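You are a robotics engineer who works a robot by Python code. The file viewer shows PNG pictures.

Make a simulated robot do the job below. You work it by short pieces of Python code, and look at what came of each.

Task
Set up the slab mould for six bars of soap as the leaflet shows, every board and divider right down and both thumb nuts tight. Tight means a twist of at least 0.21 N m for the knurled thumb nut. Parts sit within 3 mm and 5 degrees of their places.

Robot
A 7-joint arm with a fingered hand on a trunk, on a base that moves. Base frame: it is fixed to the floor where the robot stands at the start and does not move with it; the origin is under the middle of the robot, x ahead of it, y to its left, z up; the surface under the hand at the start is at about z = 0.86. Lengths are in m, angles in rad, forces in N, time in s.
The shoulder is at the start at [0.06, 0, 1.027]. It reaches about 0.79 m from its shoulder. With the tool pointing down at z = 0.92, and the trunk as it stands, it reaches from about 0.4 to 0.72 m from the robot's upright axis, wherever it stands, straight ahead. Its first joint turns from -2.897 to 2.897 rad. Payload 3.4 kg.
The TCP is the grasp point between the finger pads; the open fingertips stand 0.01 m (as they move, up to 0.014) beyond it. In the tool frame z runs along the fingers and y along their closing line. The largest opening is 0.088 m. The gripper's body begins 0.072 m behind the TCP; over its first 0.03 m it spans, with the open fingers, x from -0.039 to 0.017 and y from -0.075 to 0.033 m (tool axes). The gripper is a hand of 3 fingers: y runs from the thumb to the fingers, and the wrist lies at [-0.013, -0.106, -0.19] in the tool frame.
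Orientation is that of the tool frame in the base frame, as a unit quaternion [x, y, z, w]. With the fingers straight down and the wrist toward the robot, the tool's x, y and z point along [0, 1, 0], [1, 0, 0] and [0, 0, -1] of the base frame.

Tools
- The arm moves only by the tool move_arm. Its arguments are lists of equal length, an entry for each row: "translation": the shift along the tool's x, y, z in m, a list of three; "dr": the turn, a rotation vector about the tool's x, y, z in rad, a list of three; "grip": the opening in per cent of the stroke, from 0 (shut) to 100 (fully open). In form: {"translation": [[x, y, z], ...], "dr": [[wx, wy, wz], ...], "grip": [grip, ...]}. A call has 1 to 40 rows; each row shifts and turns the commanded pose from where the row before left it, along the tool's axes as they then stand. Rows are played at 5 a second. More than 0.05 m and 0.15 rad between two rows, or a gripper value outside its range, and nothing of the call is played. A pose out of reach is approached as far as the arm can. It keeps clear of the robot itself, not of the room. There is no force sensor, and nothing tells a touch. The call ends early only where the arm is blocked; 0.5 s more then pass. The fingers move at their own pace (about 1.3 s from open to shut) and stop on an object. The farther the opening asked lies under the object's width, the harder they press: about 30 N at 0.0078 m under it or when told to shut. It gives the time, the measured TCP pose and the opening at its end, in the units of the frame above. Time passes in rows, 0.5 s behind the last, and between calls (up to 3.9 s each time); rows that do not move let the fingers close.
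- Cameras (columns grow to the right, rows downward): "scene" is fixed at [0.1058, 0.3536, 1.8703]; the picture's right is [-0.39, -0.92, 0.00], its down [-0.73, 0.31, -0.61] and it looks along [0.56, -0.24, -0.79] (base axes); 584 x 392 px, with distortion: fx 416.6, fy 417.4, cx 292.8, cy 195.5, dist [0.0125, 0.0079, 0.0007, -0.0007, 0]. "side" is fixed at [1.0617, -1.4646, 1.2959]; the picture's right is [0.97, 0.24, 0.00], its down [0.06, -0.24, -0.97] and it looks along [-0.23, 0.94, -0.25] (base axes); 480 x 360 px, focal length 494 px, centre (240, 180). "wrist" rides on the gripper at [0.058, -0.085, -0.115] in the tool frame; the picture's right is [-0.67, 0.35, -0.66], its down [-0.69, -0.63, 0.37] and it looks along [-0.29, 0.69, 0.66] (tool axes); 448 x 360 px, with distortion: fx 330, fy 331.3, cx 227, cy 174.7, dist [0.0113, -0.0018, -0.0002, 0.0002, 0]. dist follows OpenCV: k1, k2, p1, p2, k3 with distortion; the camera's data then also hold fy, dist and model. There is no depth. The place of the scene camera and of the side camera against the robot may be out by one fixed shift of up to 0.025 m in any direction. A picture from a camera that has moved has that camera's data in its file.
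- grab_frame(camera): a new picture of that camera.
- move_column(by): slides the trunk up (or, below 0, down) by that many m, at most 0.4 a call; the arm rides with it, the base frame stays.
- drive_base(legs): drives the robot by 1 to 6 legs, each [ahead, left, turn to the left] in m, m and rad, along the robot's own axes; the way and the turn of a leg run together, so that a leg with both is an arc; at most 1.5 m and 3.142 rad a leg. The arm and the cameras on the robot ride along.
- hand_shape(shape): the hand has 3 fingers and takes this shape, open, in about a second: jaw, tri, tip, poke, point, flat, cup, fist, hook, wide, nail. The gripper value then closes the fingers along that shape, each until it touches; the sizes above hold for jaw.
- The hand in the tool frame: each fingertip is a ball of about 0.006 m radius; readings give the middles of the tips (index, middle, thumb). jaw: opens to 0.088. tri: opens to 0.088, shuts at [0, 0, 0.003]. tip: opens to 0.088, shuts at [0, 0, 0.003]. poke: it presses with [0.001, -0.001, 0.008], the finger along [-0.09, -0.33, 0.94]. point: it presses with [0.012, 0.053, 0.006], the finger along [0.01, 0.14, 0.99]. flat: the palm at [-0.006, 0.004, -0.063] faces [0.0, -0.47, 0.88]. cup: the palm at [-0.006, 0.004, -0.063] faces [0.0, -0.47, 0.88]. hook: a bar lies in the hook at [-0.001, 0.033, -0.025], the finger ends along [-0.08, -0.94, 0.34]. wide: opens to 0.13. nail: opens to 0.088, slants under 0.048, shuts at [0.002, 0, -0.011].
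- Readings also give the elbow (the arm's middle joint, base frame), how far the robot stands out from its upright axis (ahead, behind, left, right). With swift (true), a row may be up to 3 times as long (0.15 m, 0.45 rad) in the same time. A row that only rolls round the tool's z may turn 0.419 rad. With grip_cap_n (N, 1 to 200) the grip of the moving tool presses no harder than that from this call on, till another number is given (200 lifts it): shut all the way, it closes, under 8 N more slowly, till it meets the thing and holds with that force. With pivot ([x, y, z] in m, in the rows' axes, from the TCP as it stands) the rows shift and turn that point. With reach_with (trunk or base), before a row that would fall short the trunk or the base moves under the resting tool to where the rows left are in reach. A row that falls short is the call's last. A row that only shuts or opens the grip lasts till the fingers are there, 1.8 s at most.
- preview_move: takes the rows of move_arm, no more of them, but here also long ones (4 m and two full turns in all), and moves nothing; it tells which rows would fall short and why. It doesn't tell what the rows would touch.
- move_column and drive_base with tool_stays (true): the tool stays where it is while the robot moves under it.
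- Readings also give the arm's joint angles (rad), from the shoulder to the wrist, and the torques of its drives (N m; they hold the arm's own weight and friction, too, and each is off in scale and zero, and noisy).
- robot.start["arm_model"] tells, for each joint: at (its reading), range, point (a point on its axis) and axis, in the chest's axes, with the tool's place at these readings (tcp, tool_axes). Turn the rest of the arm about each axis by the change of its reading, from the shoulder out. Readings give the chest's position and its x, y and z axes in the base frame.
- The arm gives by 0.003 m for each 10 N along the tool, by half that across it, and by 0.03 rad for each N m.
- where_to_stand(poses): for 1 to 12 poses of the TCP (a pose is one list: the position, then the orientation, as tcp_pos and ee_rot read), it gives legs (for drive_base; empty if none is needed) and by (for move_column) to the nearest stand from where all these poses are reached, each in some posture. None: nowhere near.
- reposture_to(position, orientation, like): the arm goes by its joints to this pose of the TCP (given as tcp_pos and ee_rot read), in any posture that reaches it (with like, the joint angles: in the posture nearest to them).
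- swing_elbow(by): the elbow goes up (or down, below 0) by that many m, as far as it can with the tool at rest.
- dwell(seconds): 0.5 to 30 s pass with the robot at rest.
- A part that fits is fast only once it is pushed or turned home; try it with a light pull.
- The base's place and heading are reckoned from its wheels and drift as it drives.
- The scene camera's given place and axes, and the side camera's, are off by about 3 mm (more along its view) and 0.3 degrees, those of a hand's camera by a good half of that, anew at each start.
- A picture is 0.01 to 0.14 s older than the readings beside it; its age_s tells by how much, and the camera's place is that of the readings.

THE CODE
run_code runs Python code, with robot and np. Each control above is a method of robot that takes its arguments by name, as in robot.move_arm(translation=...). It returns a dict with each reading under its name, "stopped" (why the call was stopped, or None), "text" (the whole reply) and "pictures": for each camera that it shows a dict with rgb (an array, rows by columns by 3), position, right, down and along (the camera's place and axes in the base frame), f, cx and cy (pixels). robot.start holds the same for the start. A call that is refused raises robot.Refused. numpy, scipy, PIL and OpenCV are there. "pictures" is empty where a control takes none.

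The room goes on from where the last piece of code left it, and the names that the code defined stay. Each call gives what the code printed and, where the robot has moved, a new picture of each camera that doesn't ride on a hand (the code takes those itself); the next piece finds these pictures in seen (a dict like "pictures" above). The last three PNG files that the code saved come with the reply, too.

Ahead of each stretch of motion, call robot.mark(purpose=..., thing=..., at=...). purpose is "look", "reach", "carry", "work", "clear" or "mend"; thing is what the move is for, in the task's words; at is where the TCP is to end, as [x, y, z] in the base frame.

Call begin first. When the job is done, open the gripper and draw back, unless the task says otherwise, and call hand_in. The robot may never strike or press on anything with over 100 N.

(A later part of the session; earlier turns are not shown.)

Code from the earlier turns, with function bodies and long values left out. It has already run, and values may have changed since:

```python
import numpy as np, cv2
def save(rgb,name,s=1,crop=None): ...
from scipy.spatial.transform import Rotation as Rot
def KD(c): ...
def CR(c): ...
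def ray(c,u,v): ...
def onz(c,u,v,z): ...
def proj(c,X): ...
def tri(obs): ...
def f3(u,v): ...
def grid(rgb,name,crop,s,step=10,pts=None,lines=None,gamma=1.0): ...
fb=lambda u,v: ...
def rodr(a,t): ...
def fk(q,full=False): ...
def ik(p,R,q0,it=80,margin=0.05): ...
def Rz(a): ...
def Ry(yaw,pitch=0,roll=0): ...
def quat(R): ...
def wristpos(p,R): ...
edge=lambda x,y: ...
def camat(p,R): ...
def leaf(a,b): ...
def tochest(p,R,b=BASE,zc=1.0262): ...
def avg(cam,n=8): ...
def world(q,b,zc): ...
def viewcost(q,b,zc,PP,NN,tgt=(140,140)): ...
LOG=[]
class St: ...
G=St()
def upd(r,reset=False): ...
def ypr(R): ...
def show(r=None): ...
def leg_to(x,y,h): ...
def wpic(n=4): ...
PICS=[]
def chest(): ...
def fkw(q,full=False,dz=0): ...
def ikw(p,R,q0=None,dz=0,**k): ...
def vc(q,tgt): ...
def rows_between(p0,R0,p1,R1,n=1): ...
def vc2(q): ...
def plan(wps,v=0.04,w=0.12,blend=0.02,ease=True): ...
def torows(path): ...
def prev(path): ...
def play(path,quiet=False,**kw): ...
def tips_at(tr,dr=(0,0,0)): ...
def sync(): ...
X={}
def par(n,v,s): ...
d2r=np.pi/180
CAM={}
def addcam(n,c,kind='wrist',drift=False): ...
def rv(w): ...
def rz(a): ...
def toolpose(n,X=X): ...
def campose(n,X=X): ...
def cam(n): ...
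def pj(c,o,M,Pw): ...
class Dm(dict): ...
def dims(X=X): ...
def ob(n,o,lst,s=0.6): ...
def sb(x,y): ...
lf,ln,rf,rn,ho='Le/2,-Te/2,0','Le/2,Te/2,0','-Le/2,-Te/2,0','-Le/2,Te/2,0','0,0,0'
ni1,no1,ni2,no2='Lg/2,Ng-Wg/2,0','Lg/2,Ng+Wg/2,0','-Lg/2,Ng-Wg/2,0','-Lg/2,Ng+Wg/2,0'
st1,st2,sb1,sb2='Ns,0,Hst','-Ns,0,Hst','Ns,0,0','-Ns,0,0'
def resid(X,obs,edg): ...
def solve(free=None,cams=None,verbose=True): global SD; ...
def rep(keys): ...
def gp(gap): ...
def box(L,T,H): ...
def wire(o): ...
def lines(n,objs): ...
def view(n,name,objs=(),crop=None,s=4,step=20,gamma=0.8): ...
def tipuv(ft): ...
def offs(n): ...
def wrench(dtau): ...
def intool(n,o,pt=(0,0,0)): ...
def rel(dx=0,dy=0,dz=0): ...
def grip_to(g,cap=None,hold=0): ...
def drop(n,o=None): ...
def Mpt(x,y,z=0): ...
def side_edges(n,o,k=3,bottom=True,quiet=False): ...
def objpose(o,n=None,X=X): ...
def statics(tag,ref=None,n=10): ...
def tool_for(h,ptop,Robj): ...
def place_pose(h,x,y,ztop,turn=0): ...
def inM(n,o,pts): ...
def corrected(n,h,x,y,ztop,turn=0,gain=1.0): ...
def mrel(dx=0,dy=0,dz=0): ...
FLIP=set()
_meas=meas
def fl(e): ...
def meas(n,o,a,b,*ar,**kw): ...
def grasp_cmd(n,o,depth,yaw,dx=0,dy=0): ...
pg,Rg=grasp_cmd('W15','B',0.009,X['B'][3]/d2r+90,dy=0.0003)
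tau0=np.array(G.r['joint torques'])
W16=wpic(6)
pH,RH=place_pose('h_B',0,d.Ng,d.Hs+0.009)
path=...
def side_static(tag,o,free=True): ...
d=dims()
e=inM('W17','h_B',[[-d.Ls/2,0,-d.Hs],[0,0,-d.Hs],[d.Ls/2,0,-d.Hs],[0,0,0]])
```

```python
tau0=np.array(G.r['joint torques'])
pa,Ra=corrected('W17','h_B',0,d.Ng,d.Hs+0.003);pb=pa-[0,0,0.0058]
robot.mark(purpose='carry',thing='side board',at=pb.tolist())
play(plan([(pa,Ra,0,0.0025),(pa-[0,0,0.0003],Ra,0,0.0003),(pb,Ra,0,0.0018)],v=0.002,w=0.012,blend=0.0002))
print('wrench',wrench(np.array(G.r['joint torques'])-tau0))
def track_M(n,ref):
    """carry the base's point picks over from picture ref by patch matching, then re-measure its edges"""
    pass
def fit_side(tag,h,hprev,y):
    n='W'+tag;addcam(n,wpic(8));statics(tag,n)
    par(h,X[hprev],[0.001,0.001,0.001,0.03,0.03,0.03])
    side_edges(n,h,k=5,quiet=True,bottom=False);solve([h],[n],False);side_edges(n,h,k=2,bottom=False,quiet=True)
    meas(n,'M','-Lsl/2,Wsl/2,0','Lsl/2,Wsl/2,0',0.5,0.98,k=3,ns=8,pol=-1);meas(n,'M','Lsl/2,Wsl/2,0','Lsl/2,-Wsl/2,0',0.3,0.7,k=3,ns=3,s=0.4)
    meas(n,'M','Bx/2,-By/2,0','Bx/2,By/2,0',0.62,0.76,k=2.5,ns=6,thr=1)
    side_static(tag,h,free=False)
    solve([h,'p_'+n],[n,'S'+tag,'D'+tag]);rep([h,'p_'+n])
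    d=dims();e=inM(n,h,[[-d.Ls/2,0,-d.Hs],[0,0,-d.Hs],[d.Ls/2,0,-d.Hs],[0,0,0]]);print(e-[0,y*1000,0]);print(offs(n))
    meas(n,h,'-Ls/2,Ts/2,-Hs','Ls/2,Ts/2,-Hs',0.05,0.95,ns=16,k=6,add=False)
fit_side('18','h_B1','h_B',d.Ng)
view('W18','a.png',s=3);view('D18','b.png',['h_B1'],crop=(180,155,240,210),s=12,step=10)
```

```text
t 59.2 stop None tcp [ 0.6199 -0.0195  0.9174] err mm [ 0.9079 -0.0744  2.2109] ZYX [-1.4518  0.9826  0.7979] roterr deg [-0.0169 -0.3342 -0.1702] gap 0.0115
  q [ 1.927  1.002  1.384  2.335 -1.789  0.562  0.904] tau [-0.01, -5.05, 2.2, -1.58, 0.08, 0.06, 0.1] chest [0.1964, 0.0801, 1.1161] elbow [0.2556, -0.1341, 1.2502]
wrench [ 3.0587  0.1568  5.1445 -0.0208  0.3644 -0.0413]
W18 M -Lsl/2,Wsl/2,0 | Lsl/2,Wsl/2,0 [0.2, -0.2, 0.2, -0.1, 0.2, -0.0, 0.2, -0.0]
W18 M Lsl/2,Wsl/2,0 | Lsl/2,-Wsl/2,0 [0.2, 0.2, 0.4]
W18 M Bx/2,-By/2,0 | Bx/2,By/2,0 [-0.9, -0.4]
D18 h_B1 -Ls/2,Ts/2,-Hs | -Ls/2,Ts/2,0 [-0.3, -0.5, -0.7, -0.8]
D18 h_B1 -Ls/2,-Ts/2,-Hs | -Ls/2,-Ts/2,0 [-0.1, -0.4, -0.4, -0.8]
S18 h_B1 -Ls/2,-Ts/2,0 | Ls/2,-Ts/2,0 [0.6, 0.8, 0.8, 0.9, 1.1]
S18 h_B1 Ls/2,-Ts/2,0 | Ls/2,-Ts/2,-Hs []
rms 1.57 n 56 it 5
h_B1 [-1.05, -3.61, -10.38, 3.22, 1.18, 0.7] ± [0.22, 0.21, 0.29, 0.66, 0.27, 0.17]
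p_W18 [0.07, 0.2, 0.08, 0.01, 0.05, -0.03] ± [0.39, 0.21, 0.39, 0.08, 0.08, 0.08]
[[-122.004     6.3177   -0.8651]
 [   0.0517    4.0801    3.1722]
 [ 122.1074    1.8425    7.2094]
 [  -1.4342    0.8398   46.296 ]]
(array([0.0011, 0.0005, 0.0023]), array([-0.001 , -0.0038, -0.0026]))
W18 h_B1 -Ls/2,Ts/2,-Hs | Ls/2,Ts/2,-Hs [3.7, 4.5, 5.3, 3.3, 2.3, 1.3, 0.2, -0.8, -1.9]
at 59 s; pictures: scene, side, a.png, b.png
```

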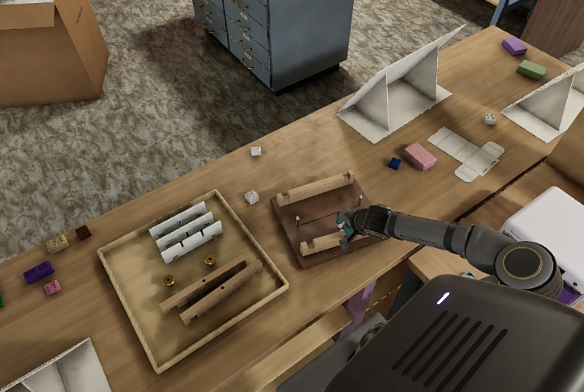

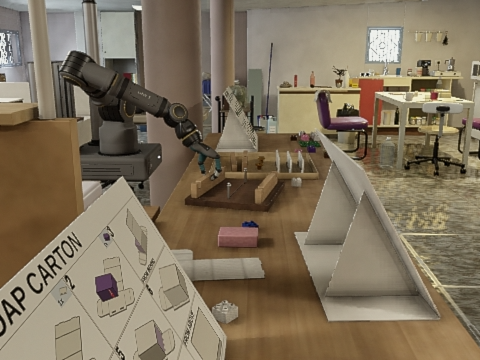

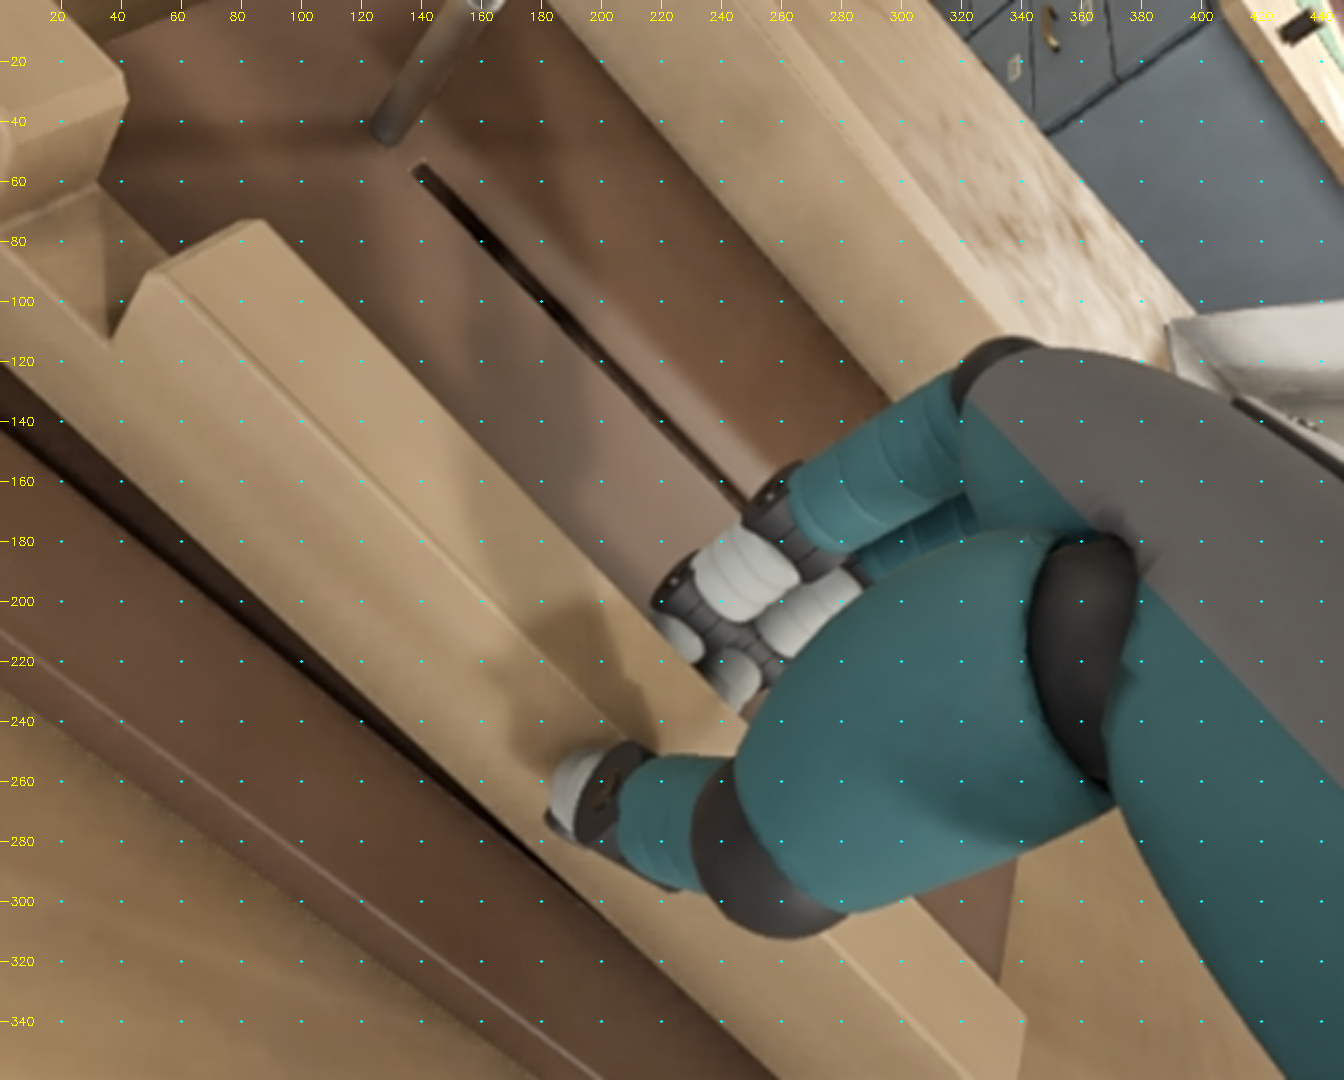

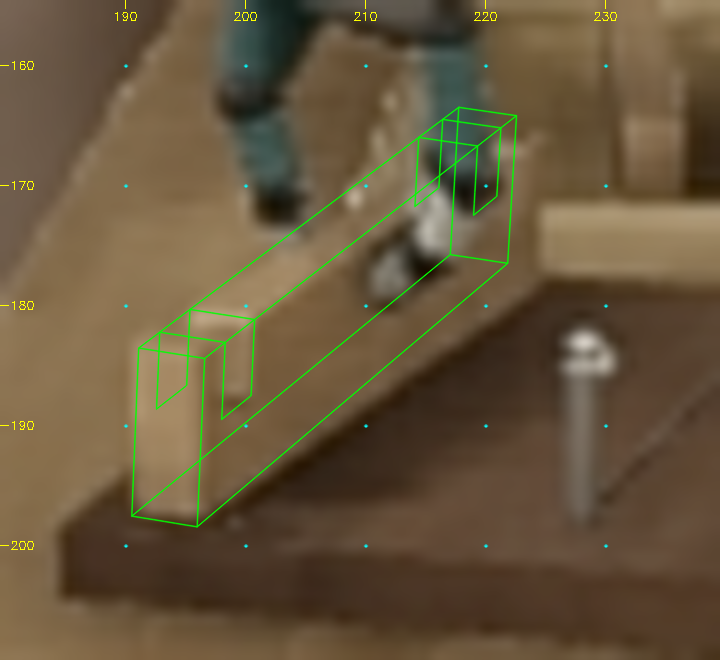

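```python
drop('W18','h_B1');drop('S18');drop('D18')
par('h_B1',X['h_B'],[0.002,0.002,0.002,0.06,0.06,0.06])
ob('W18','h_B1',[('Ns-Wi/2,Ts/2,-Dn',f3(111,341)),('Ns-Wi/2-Cn,-Ts/2,0',f3(263,218)),('Ns-Wi/2,Ts/2,-Cn',f3(147,273)),('Ns+Wi/2,-Ts/2,-Cn',f3(130,101)),('Ns+Wi/2,-Ts/2,-Dn',f3(98,182)),('-Ns+Wi/2+Cn,-Ts/2,0',f3(1027,1018))],1.0)
solve(['h_B1'],['W18']);side_edges('W18','h_B1',k=3,quiet=True);solve(['h_B1'],['W18']);side_edges('W18','h_B1',k=2)
side_static('18','h_B1')
meas('W18','M',no2,no1,0.55,0.85,k=3,ns=10,chan=[1,0,-0.6],pol=-1,thr=1)
solve(['h_B1','p_W18'],['W18','S18','D18']);rep(['h_B','h_B1','p_W18'])
d=dims();e=inM('W18','h_B1',[[-d.Ls/2,0,-d.Hs],[0,0,-d.Hs],[d.Ls/2,0,-d.Hs],[0,0,0]]);print(e-[0,d.Ng*1000,0]);print(offs('W18'));print(G.r['fingertips'],LOG[-2]['fingertips'])
view('W18','a.png',['h_B1','M'],s=3);view('D18','b.png',['h_B1'],crop=(180,155,240,210),s=12,step=10)
```

```text
rms 0.52 n 25 it 7
rms 0.44 n 92 it 2
W18 h_B1 -Ls/2,-Ts/2,0 | Ls/2,-Ts/2,0 [-0.0, -0.1, -0.1, -0.1, -0.1, -0.2, -0.2, -0.2, -0.1, -0.1, 0.1, -0.0, 0.0, 0.0]
W18 h_B1 -Ls/2,-Ts/2,0 | Ls/2,-Ts/2,0 [0.3, 0.3, 0.1]
W18 h_B1 -Ls/2,Ts/2,0 | Ls/2,Ts/2,0 [0.7, 0.9, 0.7, 0.6, -0.6, -0.4, -0.6, -0.4, -0.1, -0.2, -0.1, -0.1, -0.2, -0.1, 0.0, 0.1]
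W18 h_B1 -Ls/2,Ts/2,-Hs | Ls/2,Ts/2,-Hs [0.1, 0.1, 0.1, -0.0, -0.1, 0.0, -0.0, 0.0, -0.1, -0.1, -0.0, -0.1, -0.0, -0.1, -0.0]
W18 h_B1 Ns-Wi/2,Ts/2,-Dn | Ns-Wi/2,Ts/2,-Cn [-0.0, -0.1, -0.1, 0.0, 0.1]
W18 h_B1 Ns+Wi/2,-Ts/2,-Dn | Ns+Wi/2,-Ts/2,-Cn [-0.1, -0.1, -0.2]
W18 h_B1 Ns-Wi/2,Ts/2,-Cn | Ns-Wi/2,-Ts/2,-Cn [0.1, -0.1, -0.1, -0.1]
W18 h_B1 Ns-Wi/2,Ts/2,-Dn | Ns+Wi/2,Ts/2,-Dn [0.4, 0.3, 0.3, 0.4]
W18 h_B1 -Ns+Wi/2+Cn,Ts/2,0 | -Ns+Wi/2+Cn,-Ts/2,0 [-0.0, 0.0, -0.0]
D18 h_B1 -Ls/2,Ts/2,-Hs | -Ls/2,Ts/2,0 [0.4, 0.2, 0.1, 0.2]
D18 h_B1 -Ls/2,-Ts/2,-Hs | -Ls/2,-Ts/2,0 [0.4, 0.5, 0.5, 0.1]
D18 h_B1 -Ls/2,-Ts/2,-Hs | -Ls/2,Ts/2,-Hs [-0.1, -0.2]
D18 h_B1 -Ls/2,-Ts/2,-Hs | Ls/2,-Ts/2,-Hs [0.2, 0.4, 0.3, 0.2, 0.0, -0.1, -0.1, -0.1]
S18 h_B1 -Ls/2,Ts/2,-Hs | Ls/2,Ts/2,-Hs [0.1, -0.0, -0.0, -0.1, -0.1, 0.0]
S18 h_B1 -Ls/2,-Ts/2,0 | Ls/2,-Ts/2,0 [-0.0, 0.0, -0.1, -0.1, -0.1]
S18 h_B1 Ls/2,-Ts/2,0 | Ls/2,-Ts/2,-Hs [0.1, 0.4, 0.5, 0.5]
W18 M -Lg/2,Ng+Wg/2,0 | Lg/2,Ng+Wg/2,0 [0.4, 0.4, 0.4, 0.5, 0.5, 0.4, 0.5, 0.6, 0.6, 0.7]
rms 0.44 n 135 it 1
h_B [0.75, -1.66, -7.43, -1.11, -0.74, -0.04] ± [0.0, -0.0, -0.0, -0.0, -0.0, -0.0]
h_B1 [0.39, -1.11, -8.03, -0.67, -0.97, 3.31] ± [0.12, 0.13, 0.13, 0.16, 0.13, 0.1]
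p_W18 [0.02, 0.26, -0.21, 0.01, -0.02, 0.02] ± [0.15, 0.18, 0.25, 0.07, 0.07, 0.07]
[[-122.01      6.2919    0.9163]
 [  -0.1025   -1.2671    0.3597]
 [ 121.8051   -8.8262   -0.1968]
 [   0.0768   -1.5626   43.6293]]
(array([0.001 , 0.0005, 0.002 ]), array([-0.001 , -0.0049, -0.0018]))
[[0.0031, 0.011, 0.0028], [-0.0089, 0.0108, 0.003], [0.0016, -0.0132, 0.0021]] [[0.0046, 0.0097, 0.0032], [-0.0089, 0.0108, 0.003], [-0.0001, -0.0145, 0.0023]]
at 59 s; pictures: a.png, b.png
```

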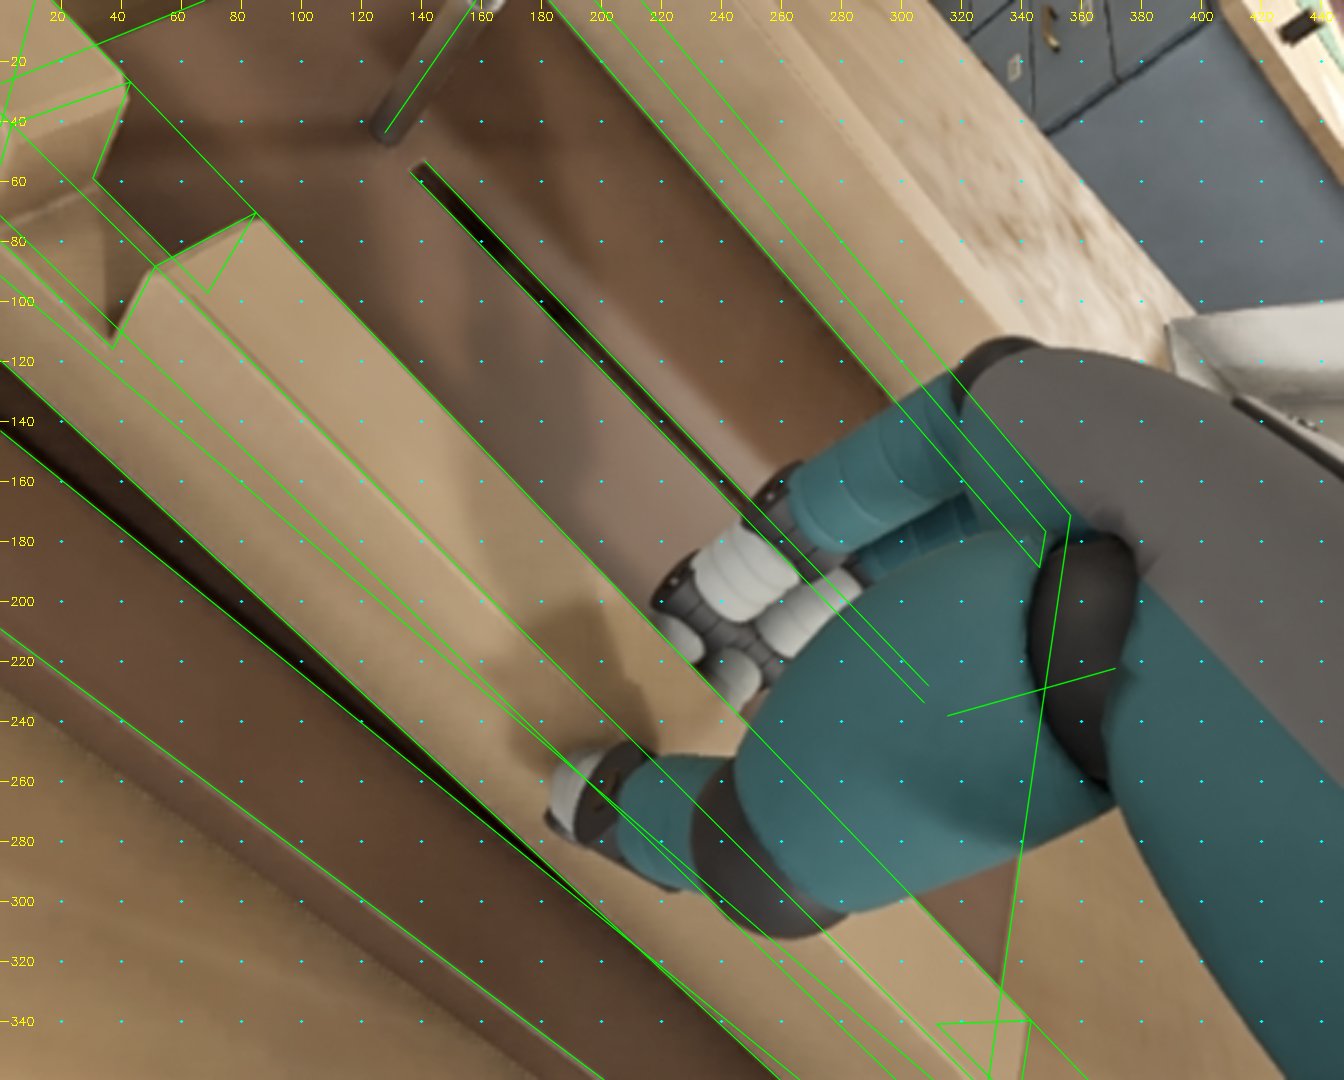

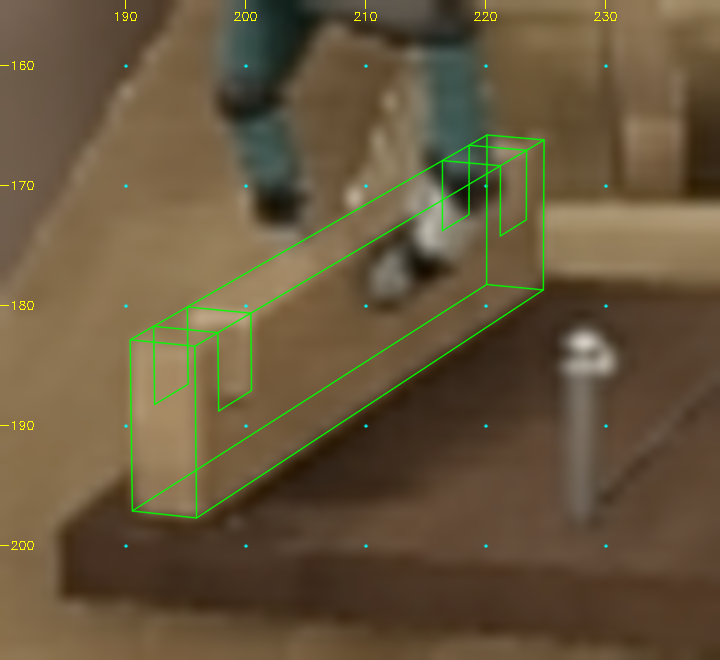

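```python
pt_,Rt_=place_pose('h_B1',0,d.Ng,d.Hs+0.002)
dp,dw=offs('W17');pa=pt_-dp*0.5-[0.0003,0,0];Ra=rv(-0.5*(dw+offs('W18')[1]))@Rt_
print(pa-G.pc,ypr(Ra))
robot.mark(purpose='mend',thing='side board',at=pa.tolist())
play(plan([(np.r_[G.pc[:2],pa[2]],G.Rc,0,0.002),(pa,Ra,0,0.002)],v=0.002,w=0.02,blend=0.0003));print(G.r['fingertips'])
def fit_side(tag,h,hprev,y,free=True,k=5):
    n='W'+tag;addcam(n,wpic(8));statics(tag,n)
    par(h,X[hprev],[0.0015,0.0015,0.0015,0.05,0.05,0.05])
    for kk in (k*2,k,2):
        side_edges(n,h,k=kk,quiet=True,bottom=free);solve([h],[n],False)
    meas(n,'M','-Lsl/2,Wsl/2,0','Lsl/2,Wsl/2,0',0.5,0.98,k=3,ns=8,pol=-1,quiet=True);meas(n,'M','Lsl/2,Wsl/2,0','Lsl/2,-Wsl/2,0',0.3,0.7,k=3,ns=3,s=0.4)
    meas(n,'M','Bx/2,-By/2,0','Bx/2,By/2,0',0.62,0.76,k=2.5,ns=6,thr=1)
    side_static(tag,h,free=free)
    solve([h,'p_'+n],[n,'S'+tag,'D'+tag]);rep([h,'p_'+n])
    d=dims();e=inM(n,h,[[-d.Ls/2,0,-d.Hs],[0,0,-d.Hs],[d.Ls/2,0,-d.Hs],[0,0,0]]);print(e-[0,y*1000,0]);print(offs(n))
    meas(n,h,'-Ls/2,Ts/2,-Hs','Ls/2,Ts/2,-Hs',0.05,0.95,ns=16,k=6,add=False)
fit_side('19','h_B2','h_B1',d.Ng)
view('W19','a.png',['h_B2','M'],s=3);view('W19','b.png',s=3)
```

```text
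[-0.0004  0.0005 -0.0018] [1.8125 1.8233 1.2322]
t 60.8 stop None tcp [ 0.6189 -0.0187  0.917 ] err mm [0.2781 0.1887 3.5855] ZYX [1.4715 1.2818 1.151 ] roterr deg [-0.0656 -0.5436 -0.3388] gap 0.0121
  q [ 1.927  1.004  1.377  2.32  -1.719  0.538  0.796] tau [-1.14, -4.42, 1.46, 0.06, 0.73, 0.02, 0.0] chest [0.1962, 0.0797, 1.116] elbow [0.2552, -0.1325, 1.2484]
[[0.0031, 0.011, 0.0028], [-0.0089, 0.0116, 0.0015], [0.0003, -0.014, 0.0022]]
W19 M Lsl/2,Wsl/2,0 | Lsl/2,-Wsl/2,0 [-0.8, -0.7, -0.6]
W19 M Bx/2,-By/2,0 | Bx/2,By/2,0 [0.5, 0.5]
D19 h_B2 -Ls/2,Ts/2,-Hs | -Ls/2,Ts/2,0 [0.5, 0.3, 0.3, 0.4]
D19 h_B2 -Ls/2,-Ts/2,-Hs | -Ls/2,-Ts/2,0 [0.4, 0.5, 0.3, 0.1]
D19 h_B2 -Ls/2,-Ts/2,-Hs | -Ls/2,Ts/2,-Hs [-0.1, -0.2]
D19 h_B2 -Ls/2,-Ts/2,-Hs | Ls/2,-Ts/2,-Hs [0.3, 0.5, 0.4, 0.3, 0.2, 0.1, 0.1, 0.0]
S19 h_B2 -Ls/2,Ts/2,-Hs | Ls/2,Ts/2,-Hs [0.4, 0.2, 0.3, 0.3, 0.2, 0.3]
S19 h_B2 -Ls/2,-Ts/2,0 | Ls/2,-Ts/2,0 [0.3, 0.3, 0.3, 0.2, 0.2]
S19 h_B2 Ls/2,-Ts/2,0 | Ls/2,-Ts/2,-Hs [0.3, 0.5, 0.5, 0.5]
rms 0.35 n 111 it 2
h_B2 [0.22, -1.29, -8.58, -1.52, -1.19, 6.05] ± [0.14, 0.17, 0.18, 0.17, 0.15, 0.11]
p_W19 [0.9, -0.22, -0.3, 0.01, 0.01, -0.03] ± [0.26, 0.19, 0.27, 0.07, 0.08, 0.07]
[[-121.7125    6.1327    0.7018]
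 [   0.2075   -1.2316    0.2748]
 [ 122.1275   -8.596    -0.1522]
 [   0.362    -1.1826   43.5454]]
(array([0.0012, 0.0006, 0.0031]), array([-0.0028, -0.0074, -0.0062]))
W19 h_B2 -Ls/2,Ts/2,-Hs | Ls/2,Ts/2,-Hs [0.0, 0.0, -0.1, -0.1, -0.0, -0.1, 0.0, 0.1, 0.1]
at 61 s; pictures: scene, side, a.png, b.png
```

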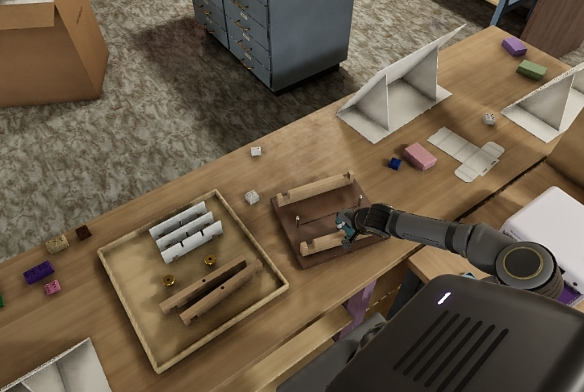

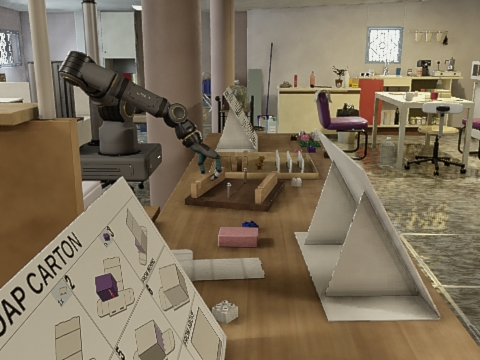

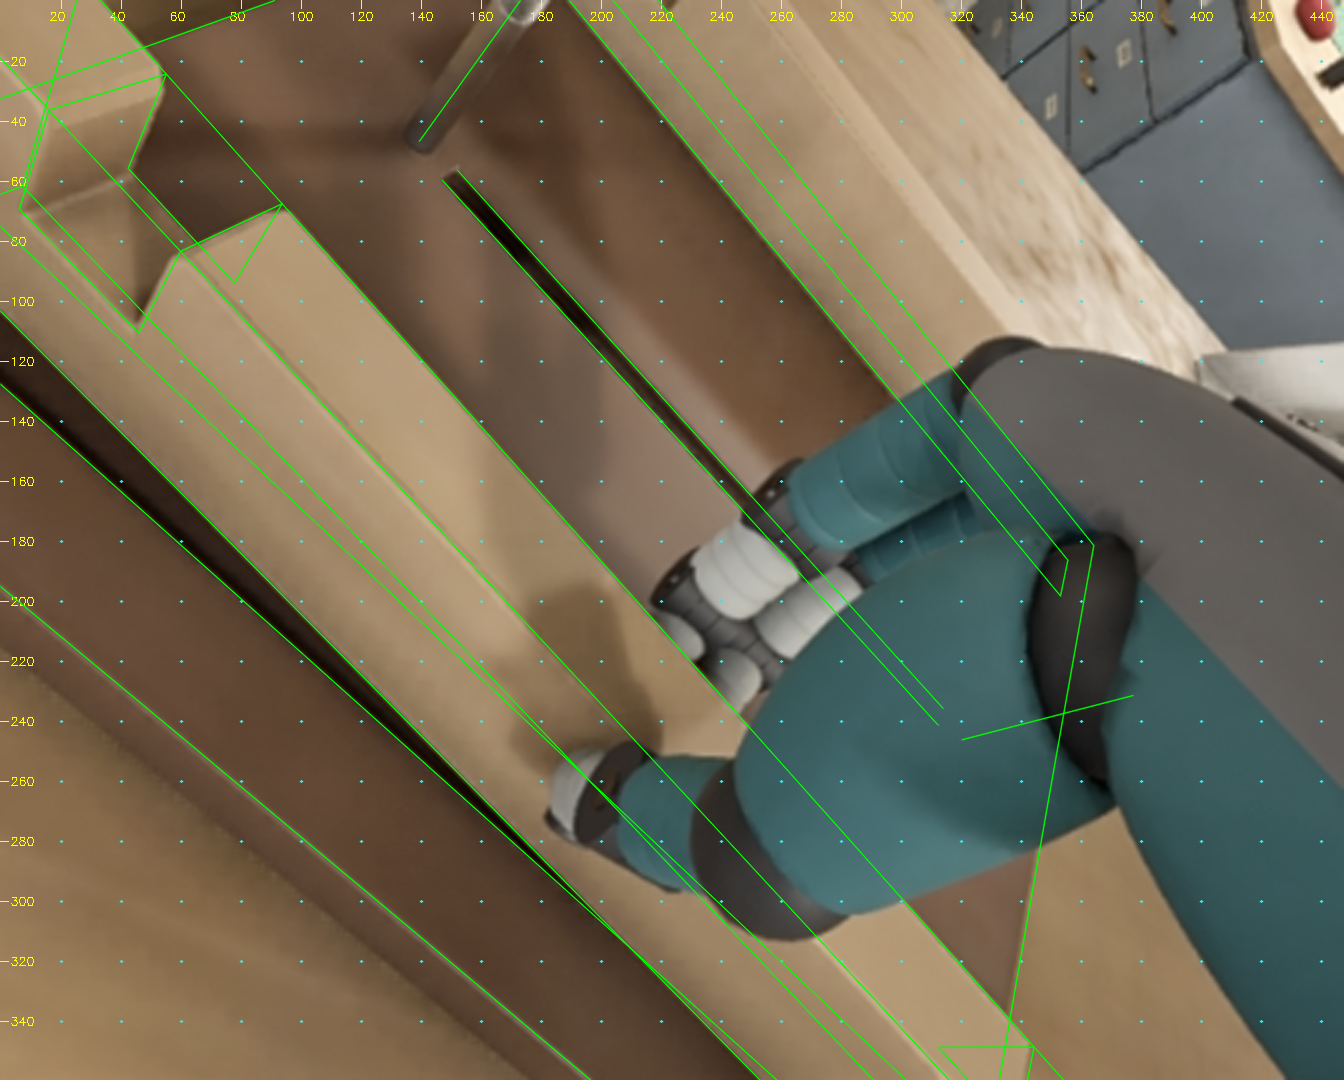

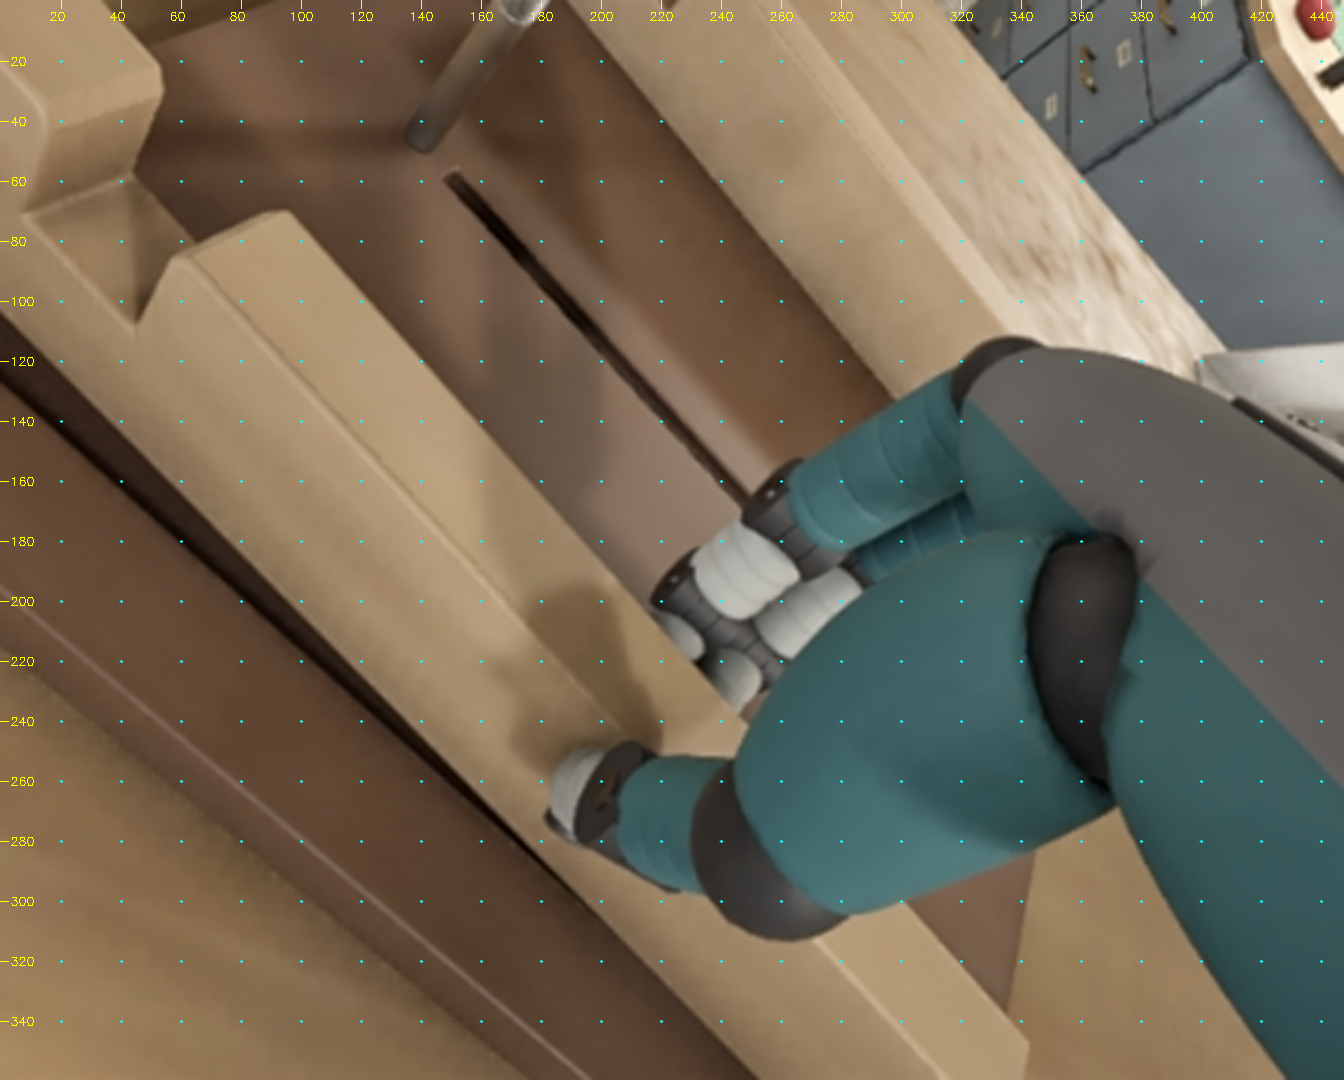

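```python
def wpic(n=4):
    c=avg('wrist',n);c['pose']=(G.p.copy(),G.R.copy());c['cmd']=(G.pc.copy(),G.Rc.copy());c['q']=G.q.copy();c['t']=G.r['time'];PICS.append(c);return c
def offs(n):
    p,R=toolpose(n);pc,Rc=CAM[n]['c'].get('cmd',(G.pc,G.Rc));return p-pc,Rot.from_matrix(R@Rc.T).as_rotvec()
pa=G.pc+[0,0,0.0062];Ra=Rz(-0.8)@G.Rc
robot.mark(purpose='mend',thing='side board',at=pa.tolist())
play(plan([(pa,Ra,0,0.002)],v=0.002,w=0.02));print(G.r['fingertips'])
X['h_B2'][5]=3*d2r
fit_side('20','h_B3','h_B2',d.Ng,k=7)
view('W20','a.png',['h_B3','M'],s=3)
```

```text
t 62.2 stop None tcp [ 0.6175 -0.0186  0.9204] err mm [-1.1219  0.2887  0.7855] ZYX [0.7502 1.7754 1.3091] roterr deg [ 0.0777 -0.0467 -0.2648] gap 0.012
  q [ 1.934  0.995  1.389  2.323 -1.698  0.545  0.798] tau [0.37, -6.2, 4.85, -2.53, 0.01, -0.47, 0.05] chest [0.1966, 0.0801, 1.116] elbow [0.2553, -0.1321, 1.2539]
[[0.0031, 0.011, 0.0028], [-0.0094, 0.0121, 0.0031], [-0.0026, -0.0134, 0.0024]]
W20 M Lsl/2,Wsl/2,0 | Lsl/2,-Wsl/2,0 [0.4, 0.8, 0.8]
W20 M Bx/2,-By/2,0 | Bx/2,By/2,0 [-0.8, -0.9, -0.7, -0.7, -0.1]
D20 h_B3 -Ls/2,Ts/2,-Hs | -Ls/2,Ts/2,0 [0.4, 0.5, 0.4, 0.3]
D20 h_B3 -Ls/2,-Ts/2,-Hs | -Ls/2,-Ts/2,0 [0.0, 0.6, 0.4, 0.5]
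D20 h_B3 -Ls/2,-Ts/2,-Hs | -Ls/2,Ts/2,-Hs [-0.3, -0.4]
D20 h_B3 -Ls/2,-Ts/2,-Hs | Ls/2,-Ts/2,-Hs [0.6, 0.7, 0.6, 0.5, 0.5, 0.5, 0.5, 0.4]
S20 h_B3 -Ls/2,Ts/2,-Hs | Ls/2,Ts/2,-Hs [0.2, 0.1, 0.1, 0.1, 0.0, 0.1]
S20 h_B3 -Ls/2,-Ts/2,0 | Ls/2,-Ts/2,0 [0.1, 0.1, 0.1, 0.1, 0.0]
S20 h_B3 Ls/2,-Ts/2,0 | Ls/2,-Ts/2,-Hs [0.3, 0.4, 0.4, 0.4]
rms 0.32 n 114 it 2
h_B3 [-0.81, -0.76, -7.78, 0.45, -1.22, -2.41] ± [0.11, 0.13, 0.15, 0.16, 0.14, 0.09]
p_W20 [0.75, 0.62, -0.9, 0.03, -0.0, 0.01] ± [0.23, 0.18, 0.25, 0.07, 0.07, 0.07]
[[-121.8894   -8.8351    2.0853]
 [  -0.1057    0.5196    2.4142]
 [ 121.6781    9.8744    2.743 ]
 [  -0.0965   -1.1199   45.654 ]]
(array([ 0.0005,  0.0011, -0.0001]), array([ 0.0011, -0.0012, -0.0032]))
W20 h_B3 -Ls/2,Ts/2,-Hs | Ls/2,Ts/2,-Hs [-0.1, -0.1, -0.1, -0.1, -0.0, -0.0, -0.1, 0.0]
at 62 s; pictures: scene, side, a.png
```

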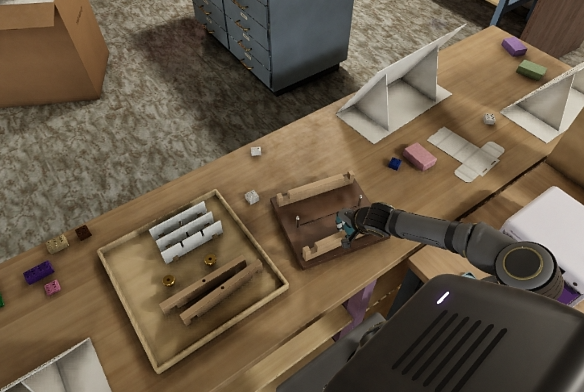

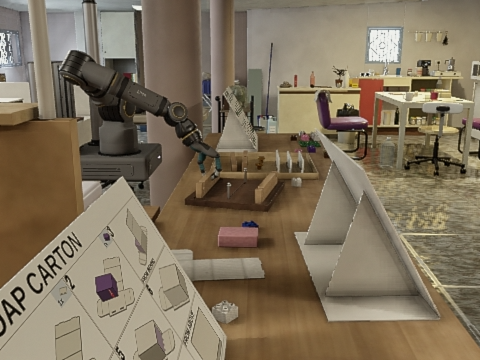

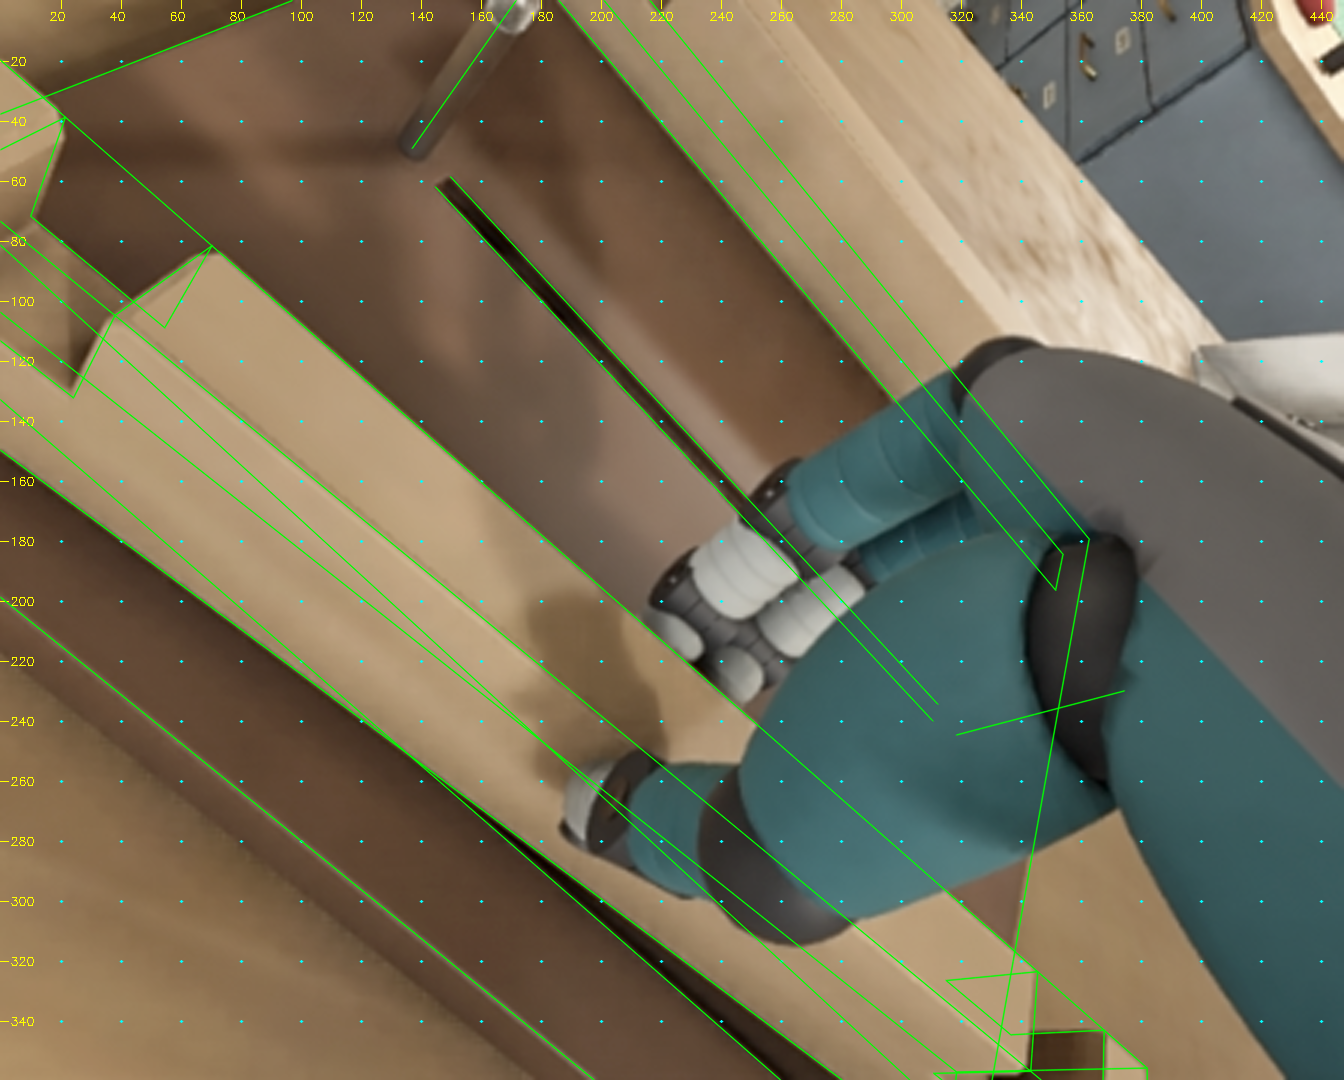

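```python
c=avg('wrist',4);print(np.abs(c['f32']-CAM['W20']['c']['f32']).mean(), robot.grab_frame(camera='wrist')['taken'])
for l in LOG[-14:]: print(l['time'],l['finger_gap'],l['fingertips'])
robot.mark(purpose='mend',thing='side board',at=G.pc.tolist())
pa,Ra=corrected('W20','h_B3',0,d.Ng,d.Hs+0.003)
Ra=Rz(1.8)@Ra   # expect the firmer grip to bring the board back toward square
play(plan([(pa,Ra,0,0.002)],v=0.002,w=0.02)+[(pa,Ra,0.)],grip_cap_n=30);print(G.r['fingertips'])
X['h_B3'][5]=0
fit_side('21','h_B4','h_B3',d.Ng,k=7)
view('W21','a.png',['h_B4','M'],s=3)
```

```text
1.2227459 
29.2 0.0104 [[0.0029, 0.0107, 0.0019], [-0.009, 0.0112, 0.0024], [0.0, -0.013, 0.0017]]
32.5 0.01 [[0.0029, 0.0107, 0.0019], [-0.009, 0.0112, 0.0024], [0.0, -0.013, 0.0017]]
35.8 0.0101 [[0.0029, 0.0107, 0.0019], [-0.009, 0.0112, 0.0024], [-0.0006, -0.0131, 0.0017]]
37.7 0.0101 [[0.0029, 0.0107, 0.0019], [-0.009, 0.0112, 0.0024], [-0.0006, -0.0131, 0.0017]]
38.9 0.0101 [[0.0029, 0.0107, 0.0019], [-0.009, 0.0112, 0.0024], [-0.0006, -0.0131, 0.0017]]
39.6 0.0101 [[0.0029, 0.0107, 0.0019], [-0.009, 0.0112, 0.0024], [-0.0006, -0.0131, 0.0017]]
43.2 0.0348 [[0.0056, 0.024, 0.0042], [-0.0095, 0.0242, 0.004], [-0.0007, -0.0246, 0.0023]]
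47.1 0.0348 [[0.0056, 0.024, 0.0042], [-0.0095, 0.0242, 0.004], [-0.0007, -0.0246, 0.0023]]
48.9 0.0348 [[0.0056, 0.024, 0.0042], [-0.0095, 0.0242, 0.004], [-0.0007, -0.0246, 0.0023]]
50.7 0.0119 [[0.0041, 0.0115, 0.0028], [-0.0098, 0.0114, 0.0031], [-0.0001, -0.0145, 0.0023]]
57.2 0.0114 [[0.0046, 0.0097, 0.0032], [-0.0089, 0.0108, 0.003], [-0.0001, -0.0145, 0.0023]]
59.2 0.0115 [[0.0031, 0.011, 0.0028], [-0.0089, 0.0108, 0.003], [0.0016, -0.0132, 0.0021]]
60.8 0.0121 [[0.0031, 0.011, 0.0028], [-0.0089, 0.0116, 0.0015], [0.0003, -0.014, 0.0022]]
62.2 0.012 [[0.0031, 0.011, 0.0028], [-0.0094, 0.0121, 0.0031], [-0.0026, -0.0134, 0.0024]]
t 63.8 stop None tcp [ 0.6179 -0.0181  0.9197] err mm [ 0.0281  0.7383 -0.5556] ZYX [-1.7863 -0.3887  1.0596] roterr deg [-0.1041 -0.0386 -0.2032] gap 0.01
  q [ 1.96   0.995  1.396  2.367 -1.836  0.541  0.951] tau [-0.4, -5.11, 4.57, -2.69, -0.16, -0.3, 0.15] chest [0.1966, 0.08, 1.116] elbow [0.2502, -0.1306, 1.2514]
[[0.0057, 0.0092, 0.0028], [-0.0094, 0.0121, 0.0031], [-0.0001, -0.013, 0.0021]]
W21 M Lsl/2,Wsl/2,0 | Lsl/2,-Wsl/2,0 [-0.9, -0.8, -0.8]
W21 M Bx/2,-By/2,0 | Bx/2,By/2,0 [0.4, 0.4, 0.4, 0.5, 0.8]
D21 h_B4 -Ls/2,Ts/2,-Hs | -Ls/2,Ts/2,0 [-0.1, 0.0, 0.0, -0.0]
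D21 h_B4 -Ls/2,-Ts/2,-Hs | -Ls/2,-Ts/2,0 [0.3, 0.3, 0.3, 0.2]
D21 h_B4 -Ls/2,-Ts/2,-Hs | -Ls/2,Ts/2,-Hs [-0.0, 0.1]
D21 h_B4 -Ls/2,-Ts/2,-Hs | Ls/2,-Ts/2,-Hs [0.3, 0.5, 0.4, 0.3, 0.2, 0.1, -0.0, -0.1]
S21 h_B4 -Ls/2,Ts/2,-Hs | Ls/2,Ts/2,-Hs [-0.1, -0.1, -0.2, -0.1, -0.2, -0.1]
S21 h_B4 -Ls/2,-Ts/2,0 | Ls/2,-Ts/2,0 [-0.1, -0.1, -0.1, -0.2, -0.1]
S21 h_B4 Ls/2,-Ts/2,0 | Ls/2,-Ts/2,-Hs [-0.4, -0.3, -0.2, 0.0]
rms 0.37 n 109 it 2
h_B4 [0.66, -1.03, -7.56, 0.53, -1.06, -4.3] ± [0.12, 0.14, 0.17, 0.16, 0.16, 0.1]
p_W21 [0.0, -0.37, -0.17, 0.04, -0.01, 0.0] ± [0.24, 0.18, 0.25, 0.07, 0.07, 0.07]
[[-120.9141   -6.5798    2.8897]
 [   0.9659    1.4313    2.9014]
 [ 122.8458    9.4424    2.913 ]
 [   0.9681    1.3353   46.1722]]
(array([-0.0006,  0.0006, -0.    ]), array([-0.0016, -0.0003, -0.0019]))
W21 h_B4 -Ls/2,Ts/2,-Hs | Ls/2,Ts/2,-Hs [-0.2, -0.1, 0.0, -0.1, 0.0, 0.0, 0.1, 0.1]
at 64 s; pictures: scene, side, a.png
```

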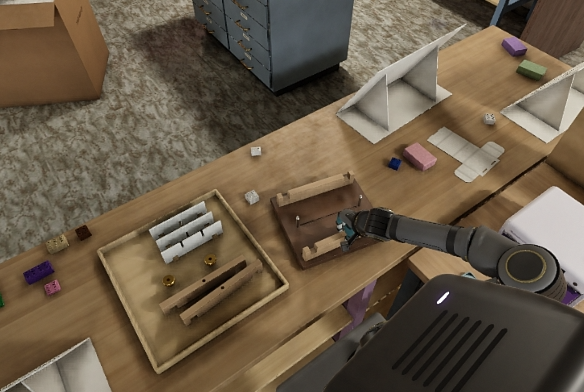

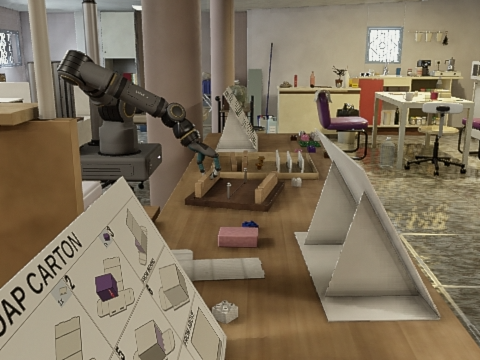

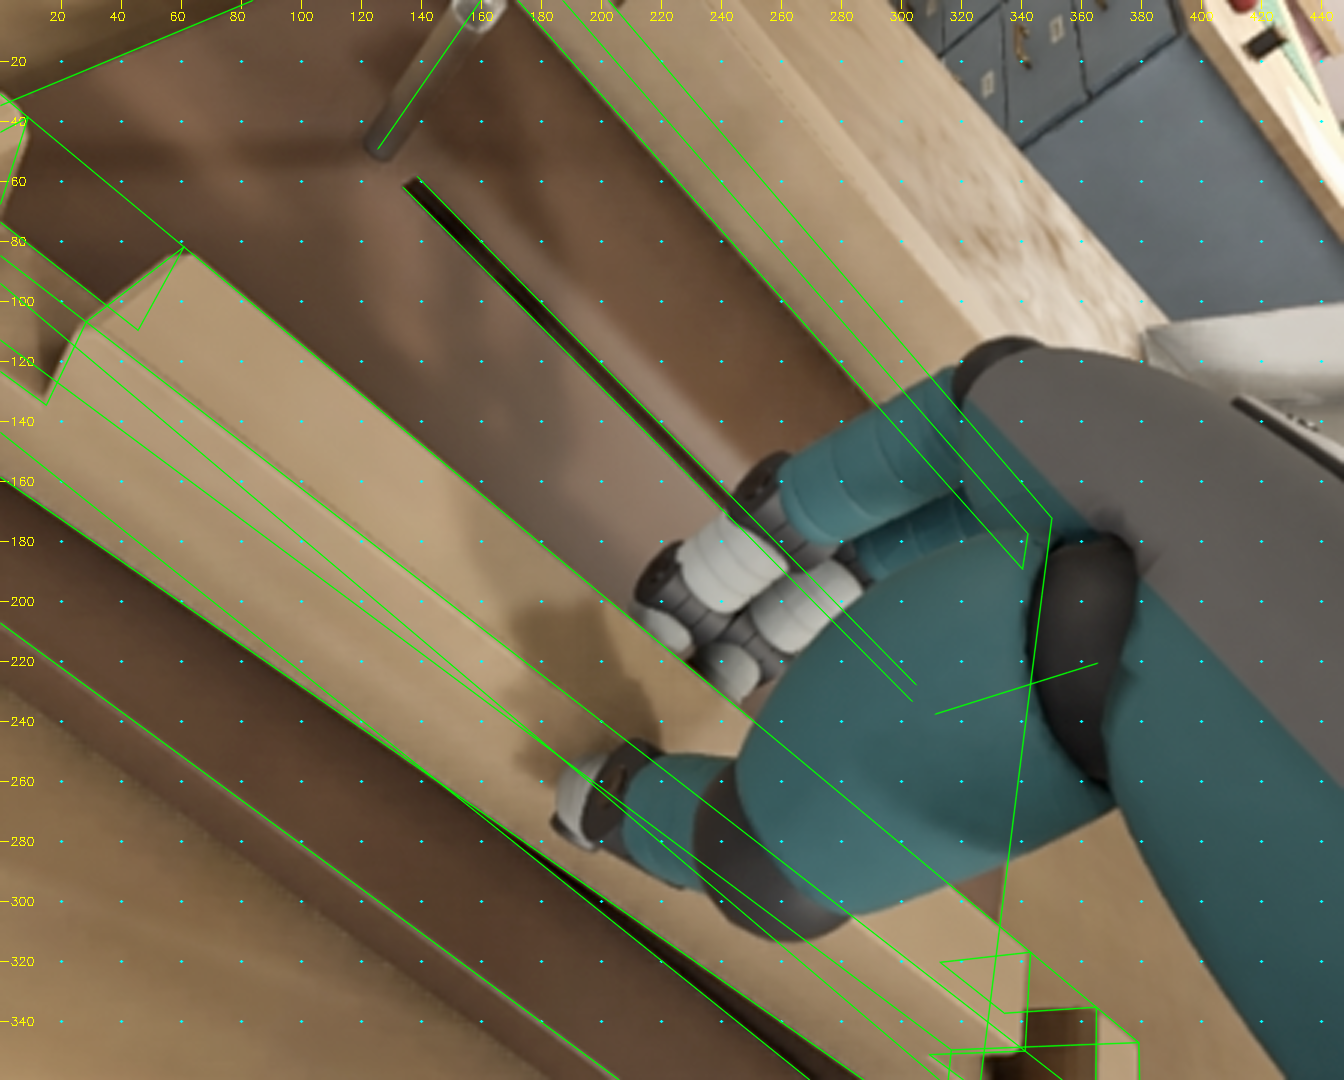

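```python
def quick_h(h0,name='h_q',k=7):
    n='Wq';drop(n);addcam(n,wpic(2));par(name,X[h0].copy(),[0.0015,0.0015,0.0015,0.05,0.02,0.08])
    for kk in (k*2,k,2):
        side_edges(n,name,k=kk,quiet=True);solve([name],[n],False)
    v=X[name];drop(n);print(G.r['time'],(v[:3]*1000).round(2),np.degrees(v[3:]).round(2),G.gap,G.r['fingertips'])
for i in range(3):
    upd(robot.dwell(seconds=0.5));quick_h('h_B4' if i==0 else 'h_q')
```

```text
64.3 [ 0.8  -1.05 -7.55] [ 0.54 -1.09 -3.76] 0.01 [[0.0057, 0.0092, 0.0028], [-0.0094, 0.0121, 0.0031], [-0.0001, -0.013, 0.0021]]
64.8 [ 0.79 -1.07 -7.57] [ 0.52 -1.07 -3.76] 0.01 [[0.0057, 0.0092, 0.0028], [-0.0094, 0.0121, 0.0031], [-0.0001, -0.013, 0.0021]]
65.3 [ 0.89 -1.12 -7.6 ] [ 0.46 -1.06 -3.34] 0.01 [[0.0057, 0.0092, 0.0028], [-0.009, 0.0113, 0.0032], [0.0017, -0.0131, 0.0025]]
at 65 s; pictures: scene, side
```

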